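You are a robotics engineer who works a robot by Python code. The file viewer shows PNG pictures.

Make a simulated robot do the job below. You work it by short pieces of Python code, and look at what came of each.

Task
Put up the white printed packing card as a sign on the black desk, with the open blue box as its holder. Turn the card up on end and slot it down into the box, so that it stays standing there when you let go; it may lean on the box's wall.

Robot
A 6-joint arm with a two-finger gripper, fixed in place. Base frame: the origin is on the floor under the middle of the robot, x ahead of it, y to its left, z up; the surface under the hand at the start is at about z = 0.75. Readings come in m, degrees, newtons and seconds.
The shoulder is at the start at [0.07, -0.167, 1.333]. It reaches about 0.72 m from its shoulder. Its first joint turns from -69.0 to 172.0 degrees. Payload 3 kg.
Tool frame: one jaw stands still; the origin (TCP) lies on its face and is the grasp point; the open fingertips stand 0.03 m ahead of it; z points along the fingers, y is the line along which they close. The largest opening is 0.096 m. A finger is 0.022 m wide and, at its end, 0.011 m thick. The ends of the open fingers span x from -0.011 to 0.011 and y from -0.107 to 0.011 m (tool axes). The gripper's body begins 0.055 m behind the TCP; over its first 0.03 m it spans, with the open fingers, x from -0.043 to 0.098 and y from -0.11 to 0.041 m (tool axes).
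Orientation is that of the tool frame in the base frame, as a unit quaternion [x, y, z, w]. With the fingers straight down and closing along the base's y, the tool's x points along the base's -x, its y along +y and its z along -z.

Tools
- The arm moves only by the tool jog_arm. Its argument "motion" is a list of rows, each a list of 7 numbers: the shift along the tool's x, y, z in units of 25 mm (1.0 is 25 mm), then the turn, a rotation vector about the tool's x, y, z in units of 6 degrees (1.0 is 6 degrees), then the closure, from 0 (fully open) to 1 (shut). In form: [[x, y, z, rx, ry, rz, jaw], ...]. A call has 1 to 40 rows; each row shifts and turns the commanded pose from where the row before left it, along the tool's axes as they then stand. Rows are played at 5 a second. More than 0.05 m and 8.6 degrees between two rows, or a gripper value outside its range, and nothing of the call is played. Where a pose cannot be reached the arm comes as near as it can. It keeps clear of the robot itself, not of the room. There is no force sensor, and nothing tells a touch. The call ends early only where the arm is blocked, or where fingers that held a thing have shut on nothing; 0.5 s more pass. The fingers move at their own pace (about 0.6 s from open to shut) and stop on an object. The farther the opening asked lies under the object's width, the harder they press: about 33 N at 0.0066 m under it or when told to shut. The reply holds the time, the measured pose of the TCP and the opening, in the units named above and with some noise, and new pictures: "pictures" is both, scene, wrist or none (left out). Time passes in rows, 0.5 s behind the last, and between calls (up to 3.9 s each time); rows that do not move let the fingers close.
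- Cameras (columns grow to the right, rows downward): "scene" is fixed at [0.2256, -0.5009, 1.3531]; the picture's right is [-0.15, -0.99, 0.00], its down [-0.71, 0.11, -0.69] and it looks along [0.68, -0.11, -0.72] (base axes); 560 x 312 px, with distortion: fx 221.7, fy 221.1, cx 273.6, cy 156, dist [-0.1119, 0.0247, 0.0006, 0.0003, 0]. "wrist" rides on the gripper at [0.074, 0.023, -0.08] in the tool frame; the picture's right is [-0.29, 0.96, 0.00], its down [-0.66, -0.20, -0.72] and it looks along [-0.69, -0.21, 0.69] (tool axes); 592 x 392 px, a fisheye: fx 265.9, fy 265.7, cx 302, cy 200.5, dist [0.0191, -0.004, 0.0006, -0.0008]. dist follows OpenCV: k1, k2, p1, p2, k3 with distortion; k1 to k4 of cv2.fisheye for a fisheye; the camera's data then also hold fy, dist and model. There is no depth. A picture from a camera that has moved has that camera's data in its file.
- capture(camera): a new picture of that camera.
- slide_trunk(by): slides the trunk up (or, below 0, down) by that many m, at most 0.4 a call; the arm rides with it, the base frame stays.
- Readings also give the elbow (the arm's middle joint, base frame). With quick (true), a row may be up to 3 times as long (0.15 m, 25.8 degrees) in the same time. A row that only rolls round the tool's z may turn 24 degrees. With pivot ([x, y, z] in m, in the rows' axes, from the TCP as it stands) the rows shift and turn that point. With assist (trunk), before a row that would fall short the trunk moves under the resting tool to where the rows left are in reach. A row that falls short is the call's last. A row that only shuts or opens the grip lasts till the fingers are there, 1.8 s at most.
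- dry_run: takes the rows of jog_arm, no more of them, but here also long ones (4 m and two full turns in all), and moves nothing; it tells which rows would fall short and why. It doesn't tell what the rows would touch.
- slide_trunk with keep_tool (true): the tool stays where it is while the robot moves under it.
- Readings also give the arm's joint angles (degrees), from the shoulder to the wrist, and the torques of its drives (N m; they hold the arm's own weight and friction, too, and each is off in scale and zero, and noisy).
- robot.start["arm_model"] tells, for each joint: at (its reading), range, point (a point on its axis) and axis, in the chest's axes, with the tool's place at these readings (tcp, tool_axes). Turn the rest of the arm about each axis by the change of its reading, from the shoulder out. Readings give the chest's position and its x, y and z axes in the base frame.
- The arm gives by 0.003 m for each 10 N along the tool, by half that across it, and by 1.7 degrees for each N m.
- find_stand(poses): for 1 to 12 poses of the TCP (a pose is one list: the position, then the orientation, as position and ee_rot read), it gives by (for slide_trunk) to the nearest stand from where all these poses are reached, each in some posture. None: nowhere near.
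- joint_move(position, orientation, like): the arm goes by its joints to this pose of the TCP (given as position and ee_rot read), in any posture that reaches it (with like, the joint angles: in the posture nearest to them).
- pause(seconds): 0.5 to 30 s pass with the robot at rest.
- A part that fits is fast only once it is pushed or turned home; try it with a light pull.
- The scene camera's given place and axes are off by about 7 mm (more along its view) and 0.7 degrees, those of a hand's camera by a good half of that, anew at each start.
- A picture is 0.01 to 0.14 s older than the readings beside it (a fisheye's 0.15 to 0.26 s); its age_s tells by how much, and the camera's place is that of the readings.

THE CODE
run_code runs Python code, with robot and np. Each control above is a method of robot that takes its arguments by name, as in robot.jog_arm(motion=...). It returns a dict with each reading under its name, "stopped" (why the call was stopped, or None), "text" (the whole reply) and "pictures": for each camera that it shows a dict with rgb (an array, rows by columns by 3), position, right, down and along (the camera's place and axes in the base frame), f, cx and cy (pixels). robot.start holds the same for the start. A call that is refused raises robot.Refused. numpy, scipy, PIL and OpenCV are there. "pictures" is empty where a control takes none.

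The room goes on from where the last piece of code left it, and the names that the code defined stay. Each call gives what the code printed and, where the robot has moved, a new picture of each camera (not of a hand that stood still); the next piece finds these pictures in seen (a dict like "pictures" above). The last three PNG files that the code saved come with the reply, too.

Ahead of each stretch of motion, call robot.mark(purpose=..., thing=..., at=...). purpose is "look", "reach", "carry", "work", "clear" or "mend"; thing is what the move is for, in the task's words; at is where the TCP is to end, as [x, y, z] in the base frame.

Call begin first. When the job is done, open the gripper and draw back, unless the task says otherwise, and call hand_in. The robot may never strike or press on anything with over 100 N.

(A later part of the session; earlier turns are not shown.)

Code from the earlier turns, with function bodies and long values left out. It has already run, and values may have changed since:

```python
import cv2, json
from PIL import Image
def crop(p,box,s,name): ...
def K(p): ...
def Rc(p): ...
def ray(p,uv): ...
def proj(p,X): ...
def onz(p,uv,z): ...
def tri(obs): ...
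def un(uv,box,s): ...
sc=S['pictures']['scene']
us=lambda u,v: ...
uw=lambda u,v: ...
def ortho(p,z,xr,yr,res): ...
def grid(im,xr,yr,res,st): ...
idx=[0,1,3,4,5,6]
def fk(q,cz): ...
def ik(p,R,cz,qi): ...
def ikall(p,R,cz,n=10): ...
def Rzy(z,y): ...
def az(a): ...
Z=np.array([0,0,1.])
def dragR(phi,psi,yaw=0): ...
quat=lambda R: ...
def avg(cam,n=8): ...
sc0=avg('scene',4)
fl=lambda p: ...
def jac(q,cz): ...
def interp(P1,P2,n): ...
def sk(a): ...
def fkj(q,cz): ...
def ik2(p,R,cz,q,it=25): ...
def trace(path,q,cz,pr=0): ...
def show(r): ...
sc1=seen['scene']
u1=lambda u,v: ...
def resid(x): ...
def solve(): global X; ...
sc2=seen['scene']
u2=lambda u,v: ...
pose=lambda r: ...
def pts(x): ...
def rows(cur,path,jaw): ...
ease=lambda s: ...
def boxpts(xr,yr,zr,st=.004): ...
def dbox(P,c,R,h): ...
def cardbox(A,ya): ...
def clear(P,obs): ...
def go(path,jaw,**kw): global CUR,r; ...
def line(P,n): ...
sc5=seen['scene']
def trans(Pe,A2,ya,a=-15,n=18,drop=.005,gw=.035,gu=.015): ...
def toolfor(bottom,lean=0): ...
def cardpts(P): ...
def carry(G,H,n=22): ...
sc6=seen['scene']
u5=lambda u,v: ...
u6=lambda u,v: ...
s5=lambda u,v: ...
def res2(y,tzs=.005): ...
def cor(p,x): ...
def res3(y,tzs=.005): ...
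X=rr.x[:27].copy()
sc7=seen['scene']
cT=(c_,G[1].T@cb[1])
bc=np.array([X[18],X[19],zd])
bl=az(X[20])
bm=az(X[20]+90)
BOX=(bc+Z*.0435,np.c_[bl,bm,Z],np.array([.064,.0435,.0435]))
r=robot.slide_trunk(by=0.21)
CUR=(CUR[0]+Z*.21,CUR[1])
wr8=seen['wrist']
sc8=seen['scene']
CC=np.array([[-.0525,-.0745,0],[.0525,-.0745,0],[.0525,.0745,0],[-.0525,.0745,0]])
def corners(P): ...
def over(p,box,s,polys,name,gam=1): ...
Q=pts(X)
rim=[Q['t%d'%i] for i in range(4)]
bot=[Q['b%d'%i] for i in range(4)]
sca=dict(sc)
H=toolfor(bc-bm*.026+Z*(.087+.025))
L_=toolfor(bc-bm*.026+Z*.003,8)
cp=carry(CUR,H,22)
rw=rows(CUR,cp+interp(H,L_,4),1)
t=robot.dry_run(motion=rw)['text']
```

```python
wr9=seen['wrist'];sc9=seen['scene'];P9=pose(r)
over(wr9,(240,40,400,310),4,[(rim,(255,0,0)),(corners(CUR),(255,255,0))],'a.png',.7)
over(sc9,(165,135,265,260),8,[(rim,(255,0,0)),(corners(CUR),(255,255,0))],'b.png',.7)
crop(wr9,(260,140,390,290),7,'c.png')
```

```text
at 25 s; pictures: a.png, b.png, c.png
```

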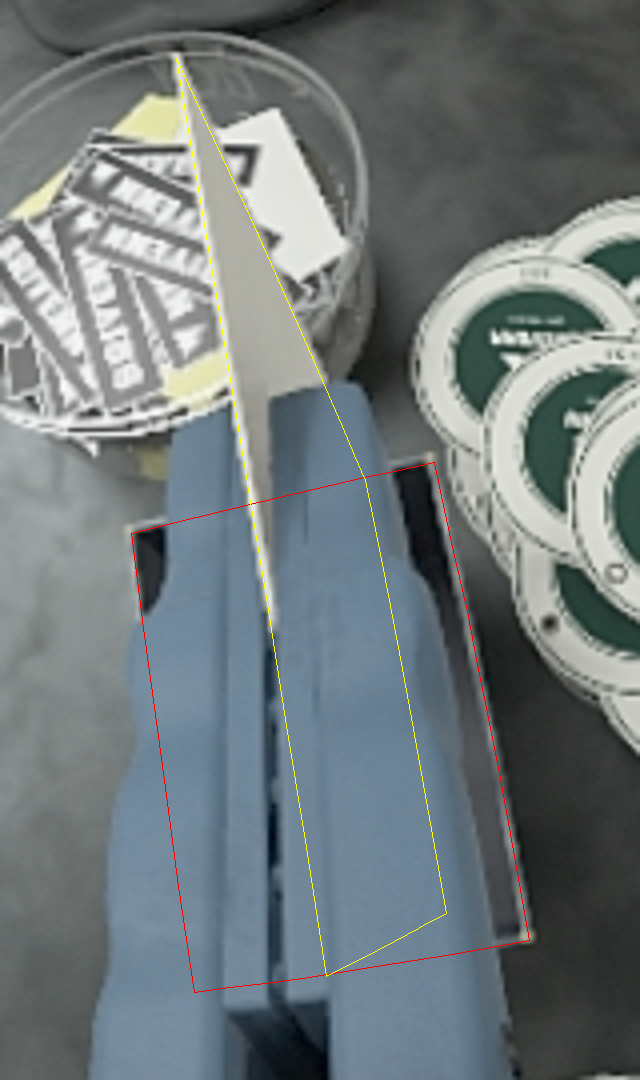

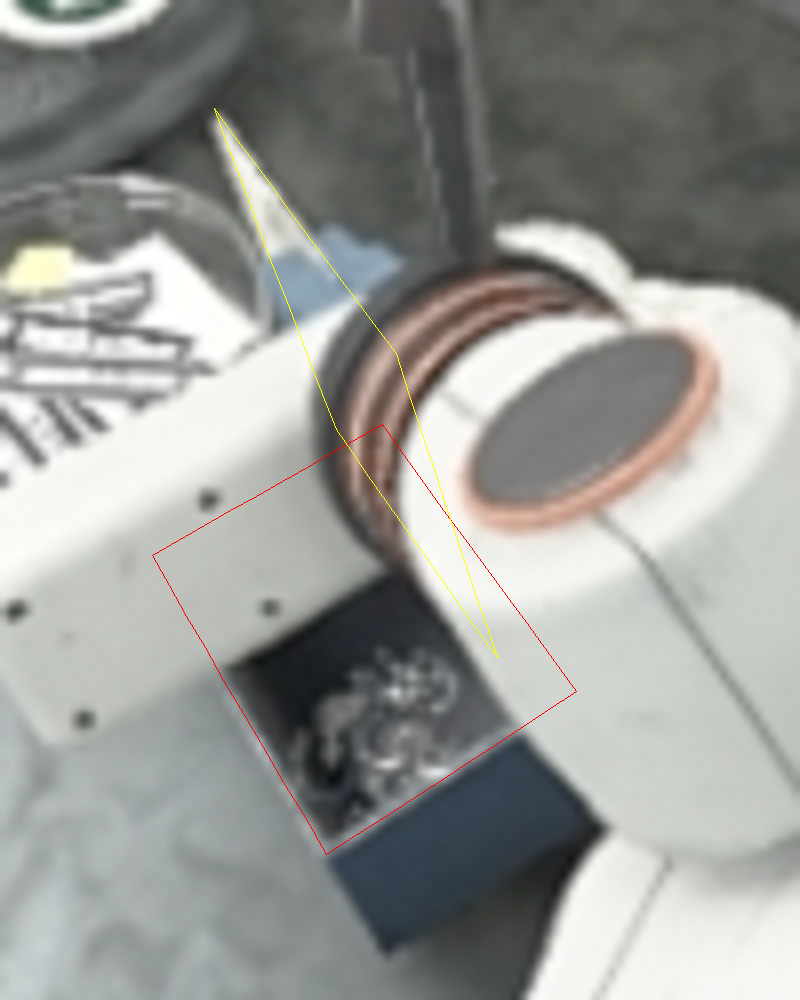

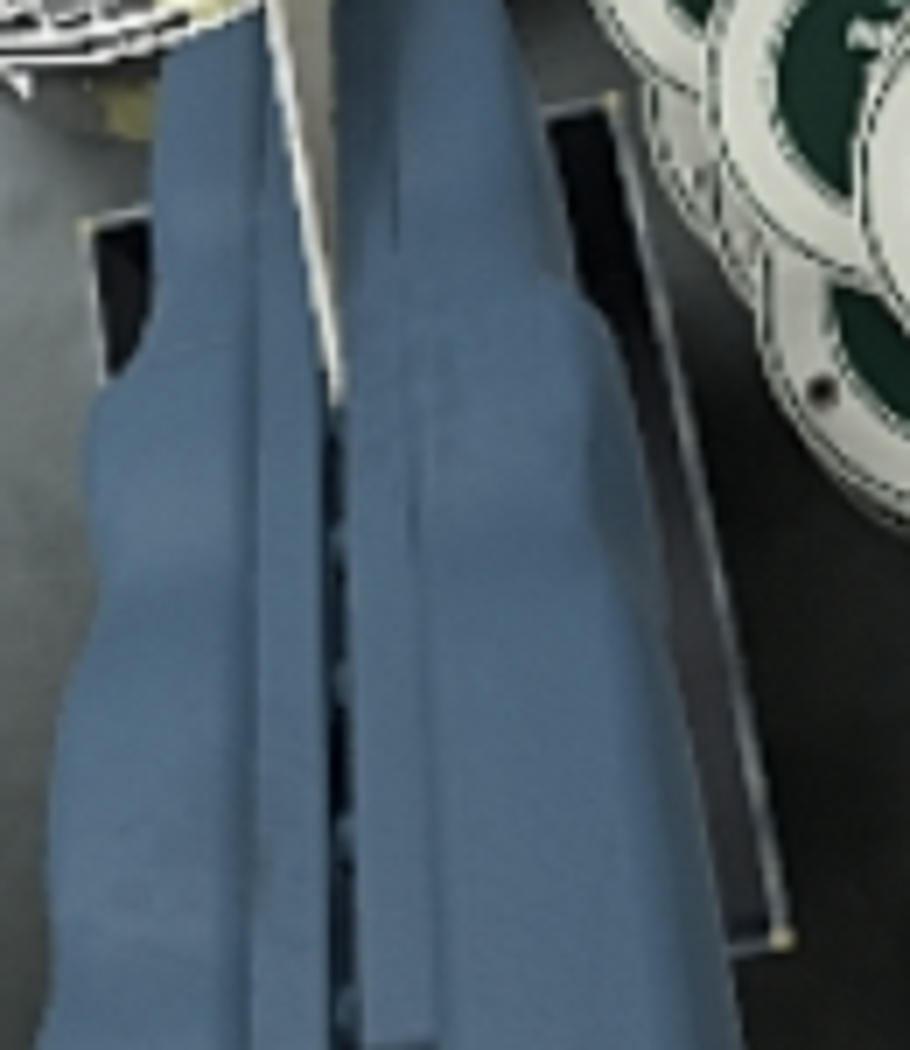

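```python
T9=np.array(r['joint torques'])[idx]
r=robot.slide_trunk(by=-0.098);show(r);CUR=(CUR[0]-Z*.098,CUR[1]);print(CUR[0],np.array(r['joint torques'])[idx]-T9)
wr10=robot.capture(camera='wrist')['pictures']['wrist'];sc10=robot.capture(camera='scene')['pictures']['scene']
over(wr10,(200,40,420,320),4,[(rim,(255,0,0)),(corners(CUR),(255,255,0))],'a.png',.7)
over(sc10,(165,135,265,260),8,[(rim,(255,0,0)),(bot,(0,255,0)),(corners(CUR),(255,255,0))],'b.png',.7)
```

```text
stopped None | time_s 26.7 | position [0.5276, -0.4162, 0.8984] | ee_rot [0.838, 0.22, 0.484, -0.125] | opening 0.0008 | joint angles [19.2, 49.8, 0.0, 49.1, -73.1, 59.4, -82.3] | joint torques [8.19, 8.44, 0.13, 4.25, 1.47, -0.13, 0.18] | elbow [0.1536, -0.3699, 1.0039] | chest position [-0.0002, -0.0024, 1.1573] | 
[ 0.5267 -0.4162  0.9003] [ 0.78 -0.96 -0.25  0.   -0.15  0.  ]
at 27 s; pictures: scene, wrist, a.png, b.png
```

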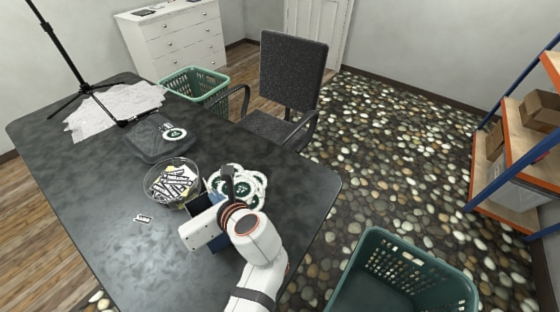

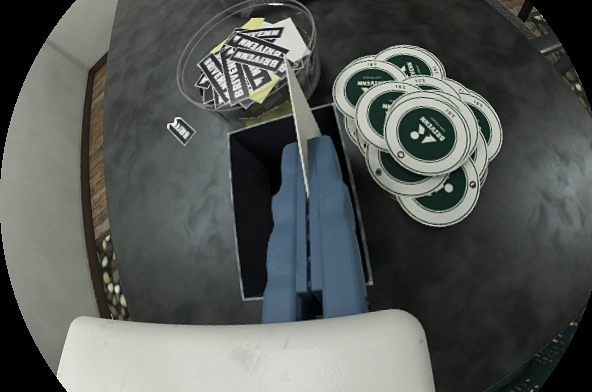

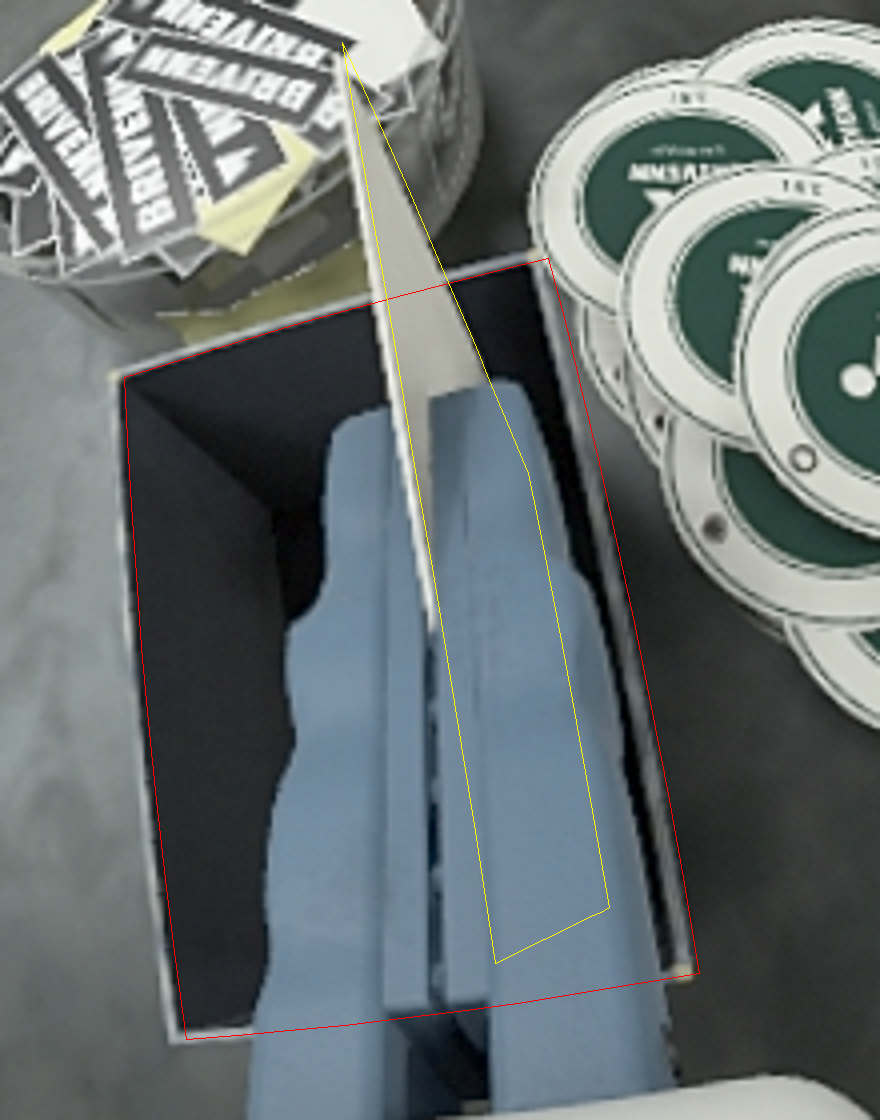

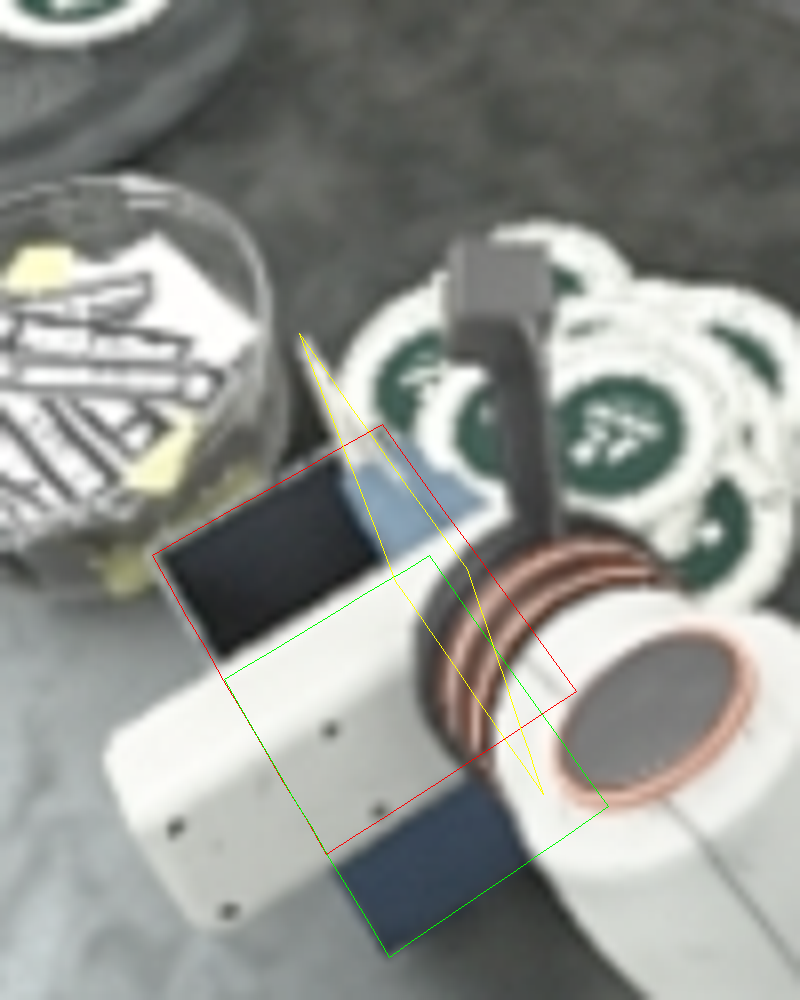

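```python
L_=toolfor(bc-bm*.025+Z*.004,6)
def retreat(P,n=14):
    return [(P[0]+P[1][:,1]*.02*ease(s/.4)-P[1][:,2]*.085*ease((s-.2)/.8)+Z*.04*ease((s-.3)/.7),P[1]) for s in np.linspace(0,1,n+1)[1:]]
lp=line(L_,6)
_=trace(lp+retreat(L_),np.array(r['joint angles']),1.157,3)
t=robot.dry_run(motion=rows(CUR,lp+retreat(L_),1))['text'];print(t)
if 'every row' in t:
    go(lp,1);print(np.array(r['joint torques'])[idx]-T9)
```

```text
0 [ 0.527 -0.417  0.9  ] [ 21.  49.   0.  47. -74.  61. -83.] 0.0 0.049 elb [ 0.16 -0.37  1.01]
3 [ 0.532 -0.425  0.892] [ 28.  47.   0.  36. -76.  66. -85.] 0.0 0.04 elb [ 0.18 -0.36  1.01]
6 [ 0.534 -0.429  0.889] [ 32.  46.   0.  30. -78.  68. -87.] 0.0001 0.035 elb [ 0.19 -0.36  1.02]
9 [ 0.539 -0.443  0.889] [ 43.  45.   0.  16. -83.  72. -94.] 0.0 0.019 elb [ 0.22 -0.35  1.04]
12 [ 0.523 -0.458  0.909] [ 38.  49.   0.  23. -80.  74. -90.] 0.0 0.026 elb [ 0.2  -0.37  1.04]
15 [ 0.499 -0.473  0.943] [ 30.  56.   0.  33. -72.  75. -83.] 0.0 0.032 elb [ 0.17 -0.38  1.04]
18 [ 0.483 -0.484  0.968] [ 25.  61.   0.  38. -67.  76. -81.] 0.0 0.031 elb [ 0.15 -0.4   1.05]
19 [ 0.481 -0.485  0.97 ] [ 24.  61.   0.  39. -67.  76. -80.] 0.0 0.03 elb [ 0.15 -0.4   1.05]
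every row is in reach
stopped None | time_s 28.2 | position [0.533, -0.4274, 0.8906] | ee_rot [0.844, 0.195, 0.471, -0.169] | opening 0.0008 | joint angles [30.5, 46.5, 0.0, 33.0, -77.8, 67.6, -85.4] | joint torques [7.33, 7.1, -0.11, 3.61, 0.98, 0.3, 0.21] | elbow [0.185, -0.3566, 1.0184] | chest position [-0.0003, -0.0022, 1.1575] | 
  err mm [-0.3  0.5  1.1] deg [-0.07 -0.04 -0.16]
[-0.08 -2.3  -0.89 -0.49  0.28  0.03]
at 28 s; pictures: scene, wrist
```

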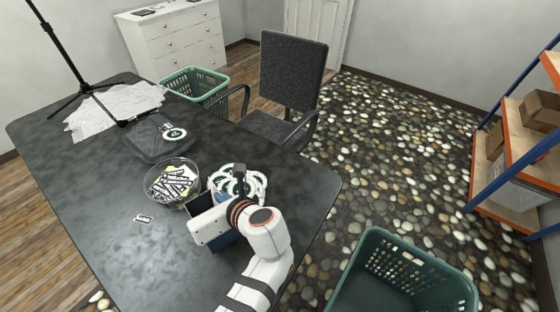

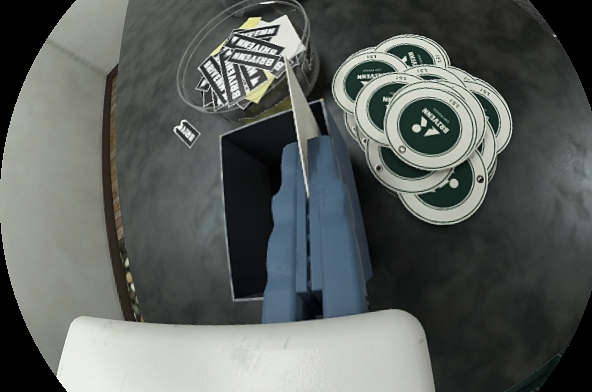

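```python
rp=retreat(CUR)
robot.mark(purpose='clear',thing='white printed packing card',at=fl(rp[-1][0]))
jw=np.r_[.9,.7,np.linspace(.5,0,4),np.zeros(len(rp)-4)]
go([CUR,CUR]+rp,jw)
```

```text
stopped None | time_s 31.9 | position [0.4817, -0.4834, 0.968] | ee_rot [0.844, 0.194, 0.469, -0.173] | opening 0.0955 | joint angles [23.6, 61.4, 0.0, 40.0, -66.1, 75.1, -79.6] | joint torques [7.09, 10.45, 0.01, 3.33, 1.48, 0.05, 0.25] | elbow [0.1454, -0.3967, 1.0511] | chest position [-0.0003, -0.0028, 1.1574] | 
  err mm [ 0.5  1.7 -1.8] deg [ 0.31 -0.13  0.19]
at 32 s; pictures: scene, wrist
```

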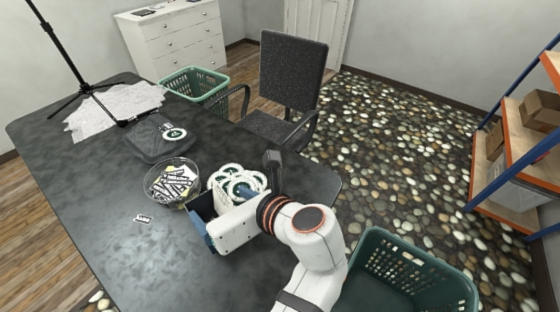

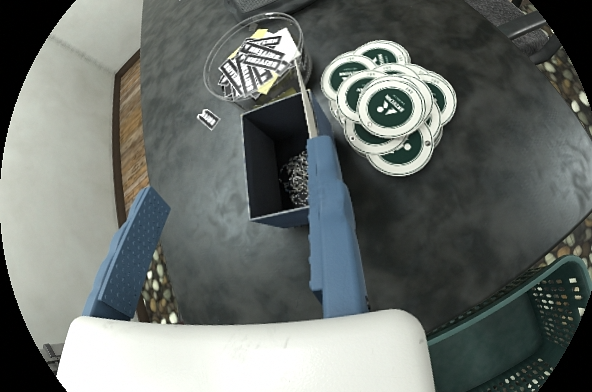

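```python
wa=seen['wrist']
r=robot.pause(seconds=2)
wb=robot.capture(camera='wrist')['pictures']['wrist'];sb=robot.capture(camera='scene')['pictures']['scene']
F_=toolfor(bc-bm*.025+Z*.003,10)
over(wb,(225,40,365,240),5,[(rim,(255,0,0)),(corners(F_),(255,255,0))],'a.png',.7)
over(sb,(175,160,275,265),9,[(rim,(255,0,0)),(corners(F_),(255,255,0))],'b.png',.7)
print(clear(pose(r),{'card':(F_[0]+F_[1]@cT[0],F_[1]@cT[1],np.array([.0525,.0745,.0005]))}))
```

```text
{'fix-card': 52, 'mov-card': 106, 'body-card': 126, 'wrist-card': 156}
at 34 s; pictures: scene, wrist, a.png, b.png
```

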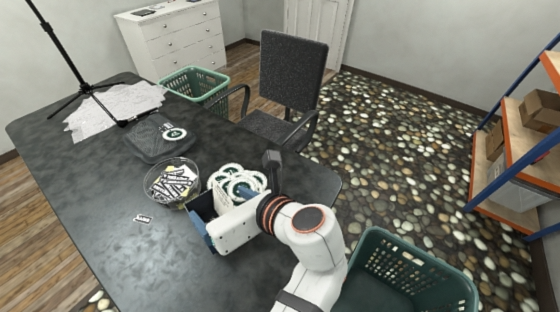

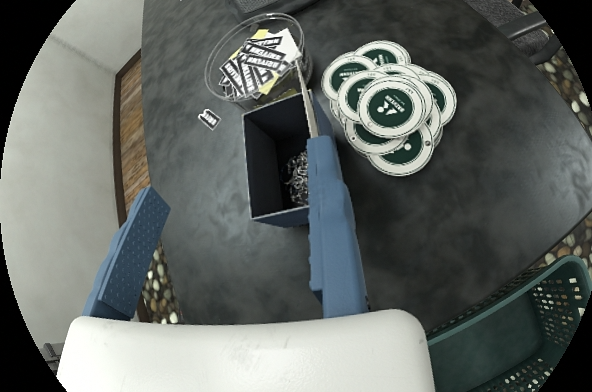

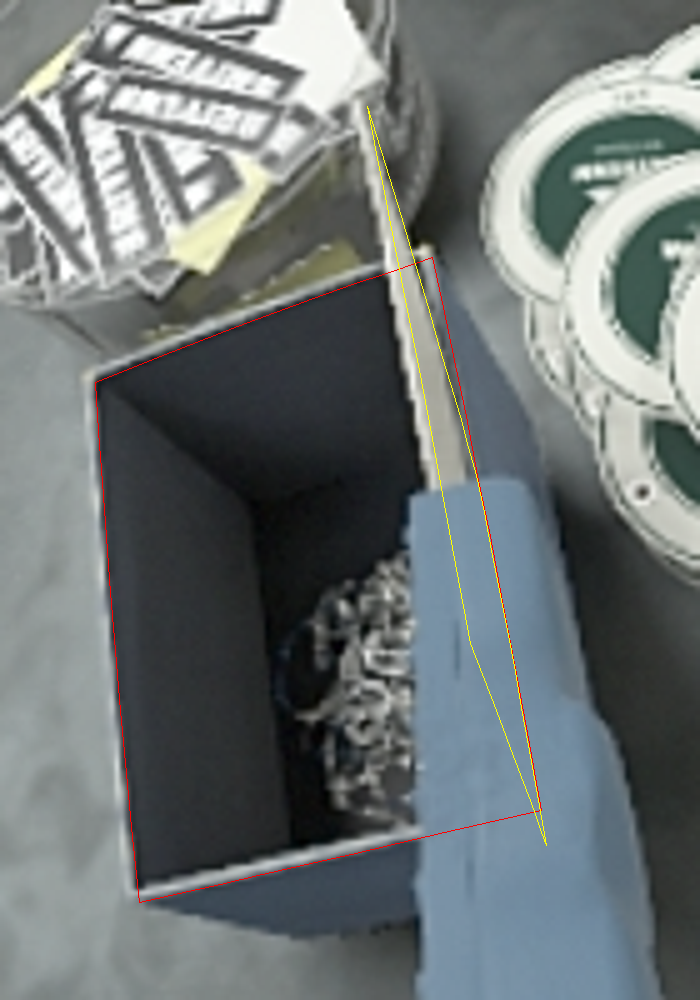

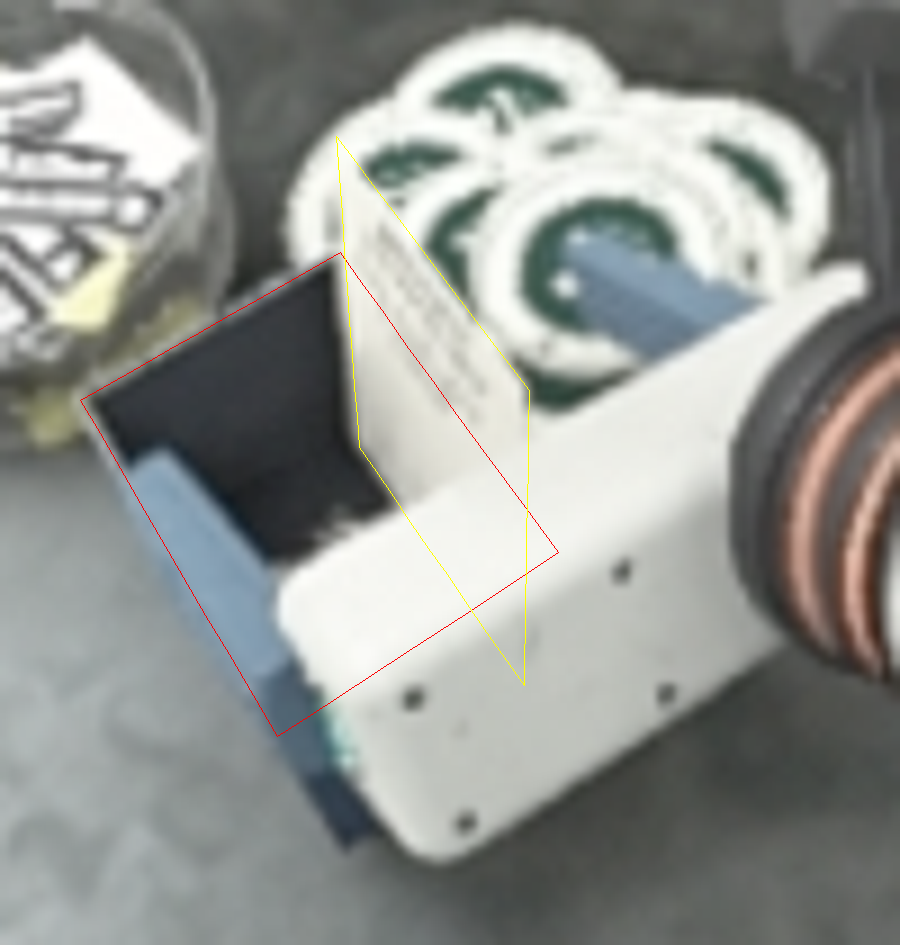

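```python
E=(CUR[0]-CUR[1][:,2]*.055+Z*.02,CUR[1]);lp=line(E,6)
t=robot.dry_run(motion=rows(CUR,lp,0))['text'];print(t)
if 'every row' in t:
    robot.mark(purpose='clear',thing='white printed packing card',at=fl(E[0]));go(lp,0)
wb=robot.capture(camera='wrist')['pictures']['wrist'];sb=robot.capture(camera='scene')['pictures']['scene']
over(sb,(175,160,275,265),9,[(rim,(255,0,0)),(corners(F_),(255,255,0))],'b.png',.7)
```

```text
every row is in reach
stopped None | time_s 36.1 | position [0.4406, -0.5105, 1.0155] | ee_rot [0.844, 0.194, 0.469, -0.173] | opening 0.0955 | joint angles [8.3, 74.6, 0.0, 45.7, -46.8, 75.2, -79.6] | joint torques [5.18, 13.14, -0.04, 2.25, 1.56, 0.05, 0.21] | elbow [0.1088, -0.419, 1.0907] | chest position [-0.001, -0.004, 1.1565] | 
  err mm [-0.5  0.5 -1.8] deg [ 0.31 -0.13  0.19]
at 36 s; pictures: scene, wrist, b.png
```

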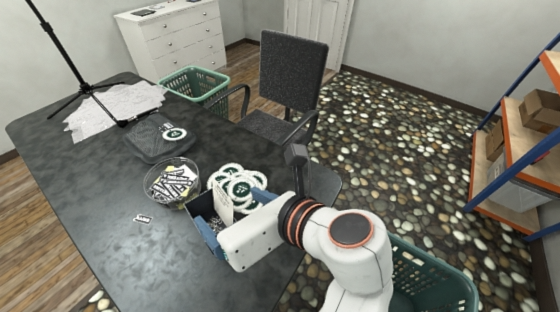

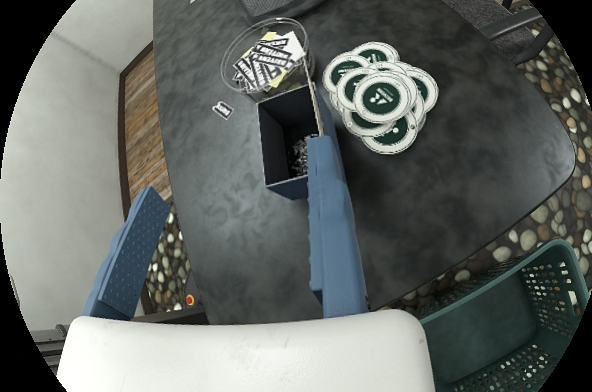

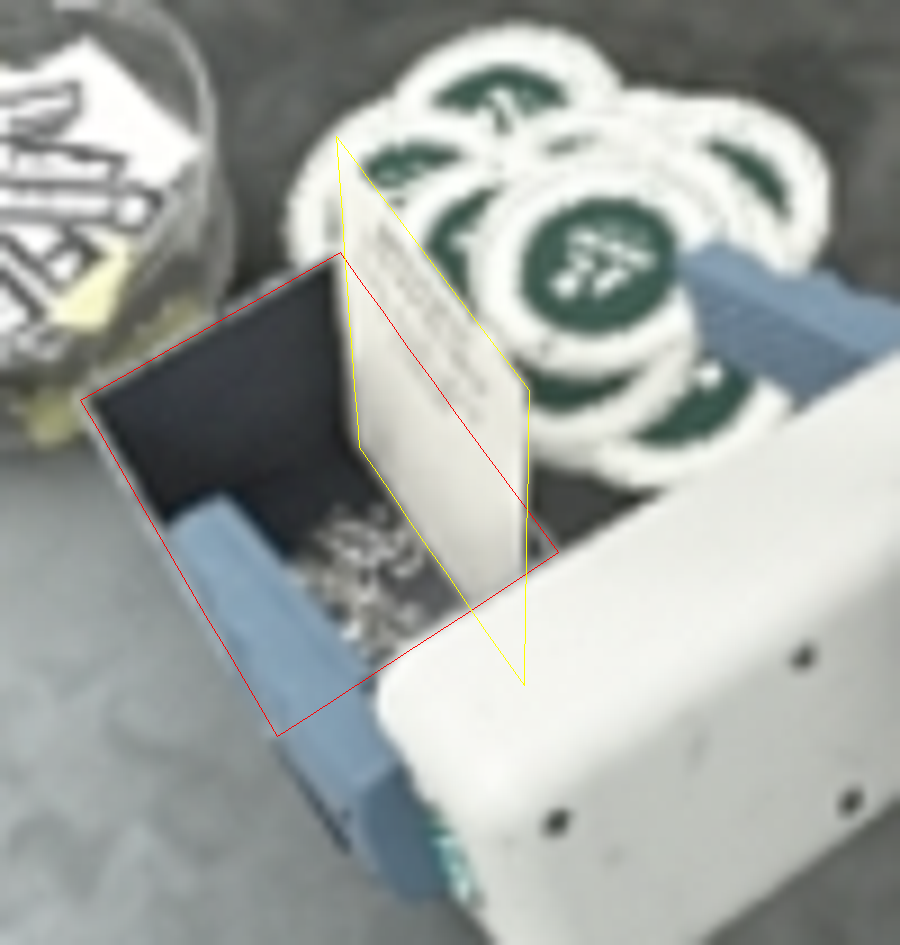

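Request:
hand_in()

```text
Handed in.
```

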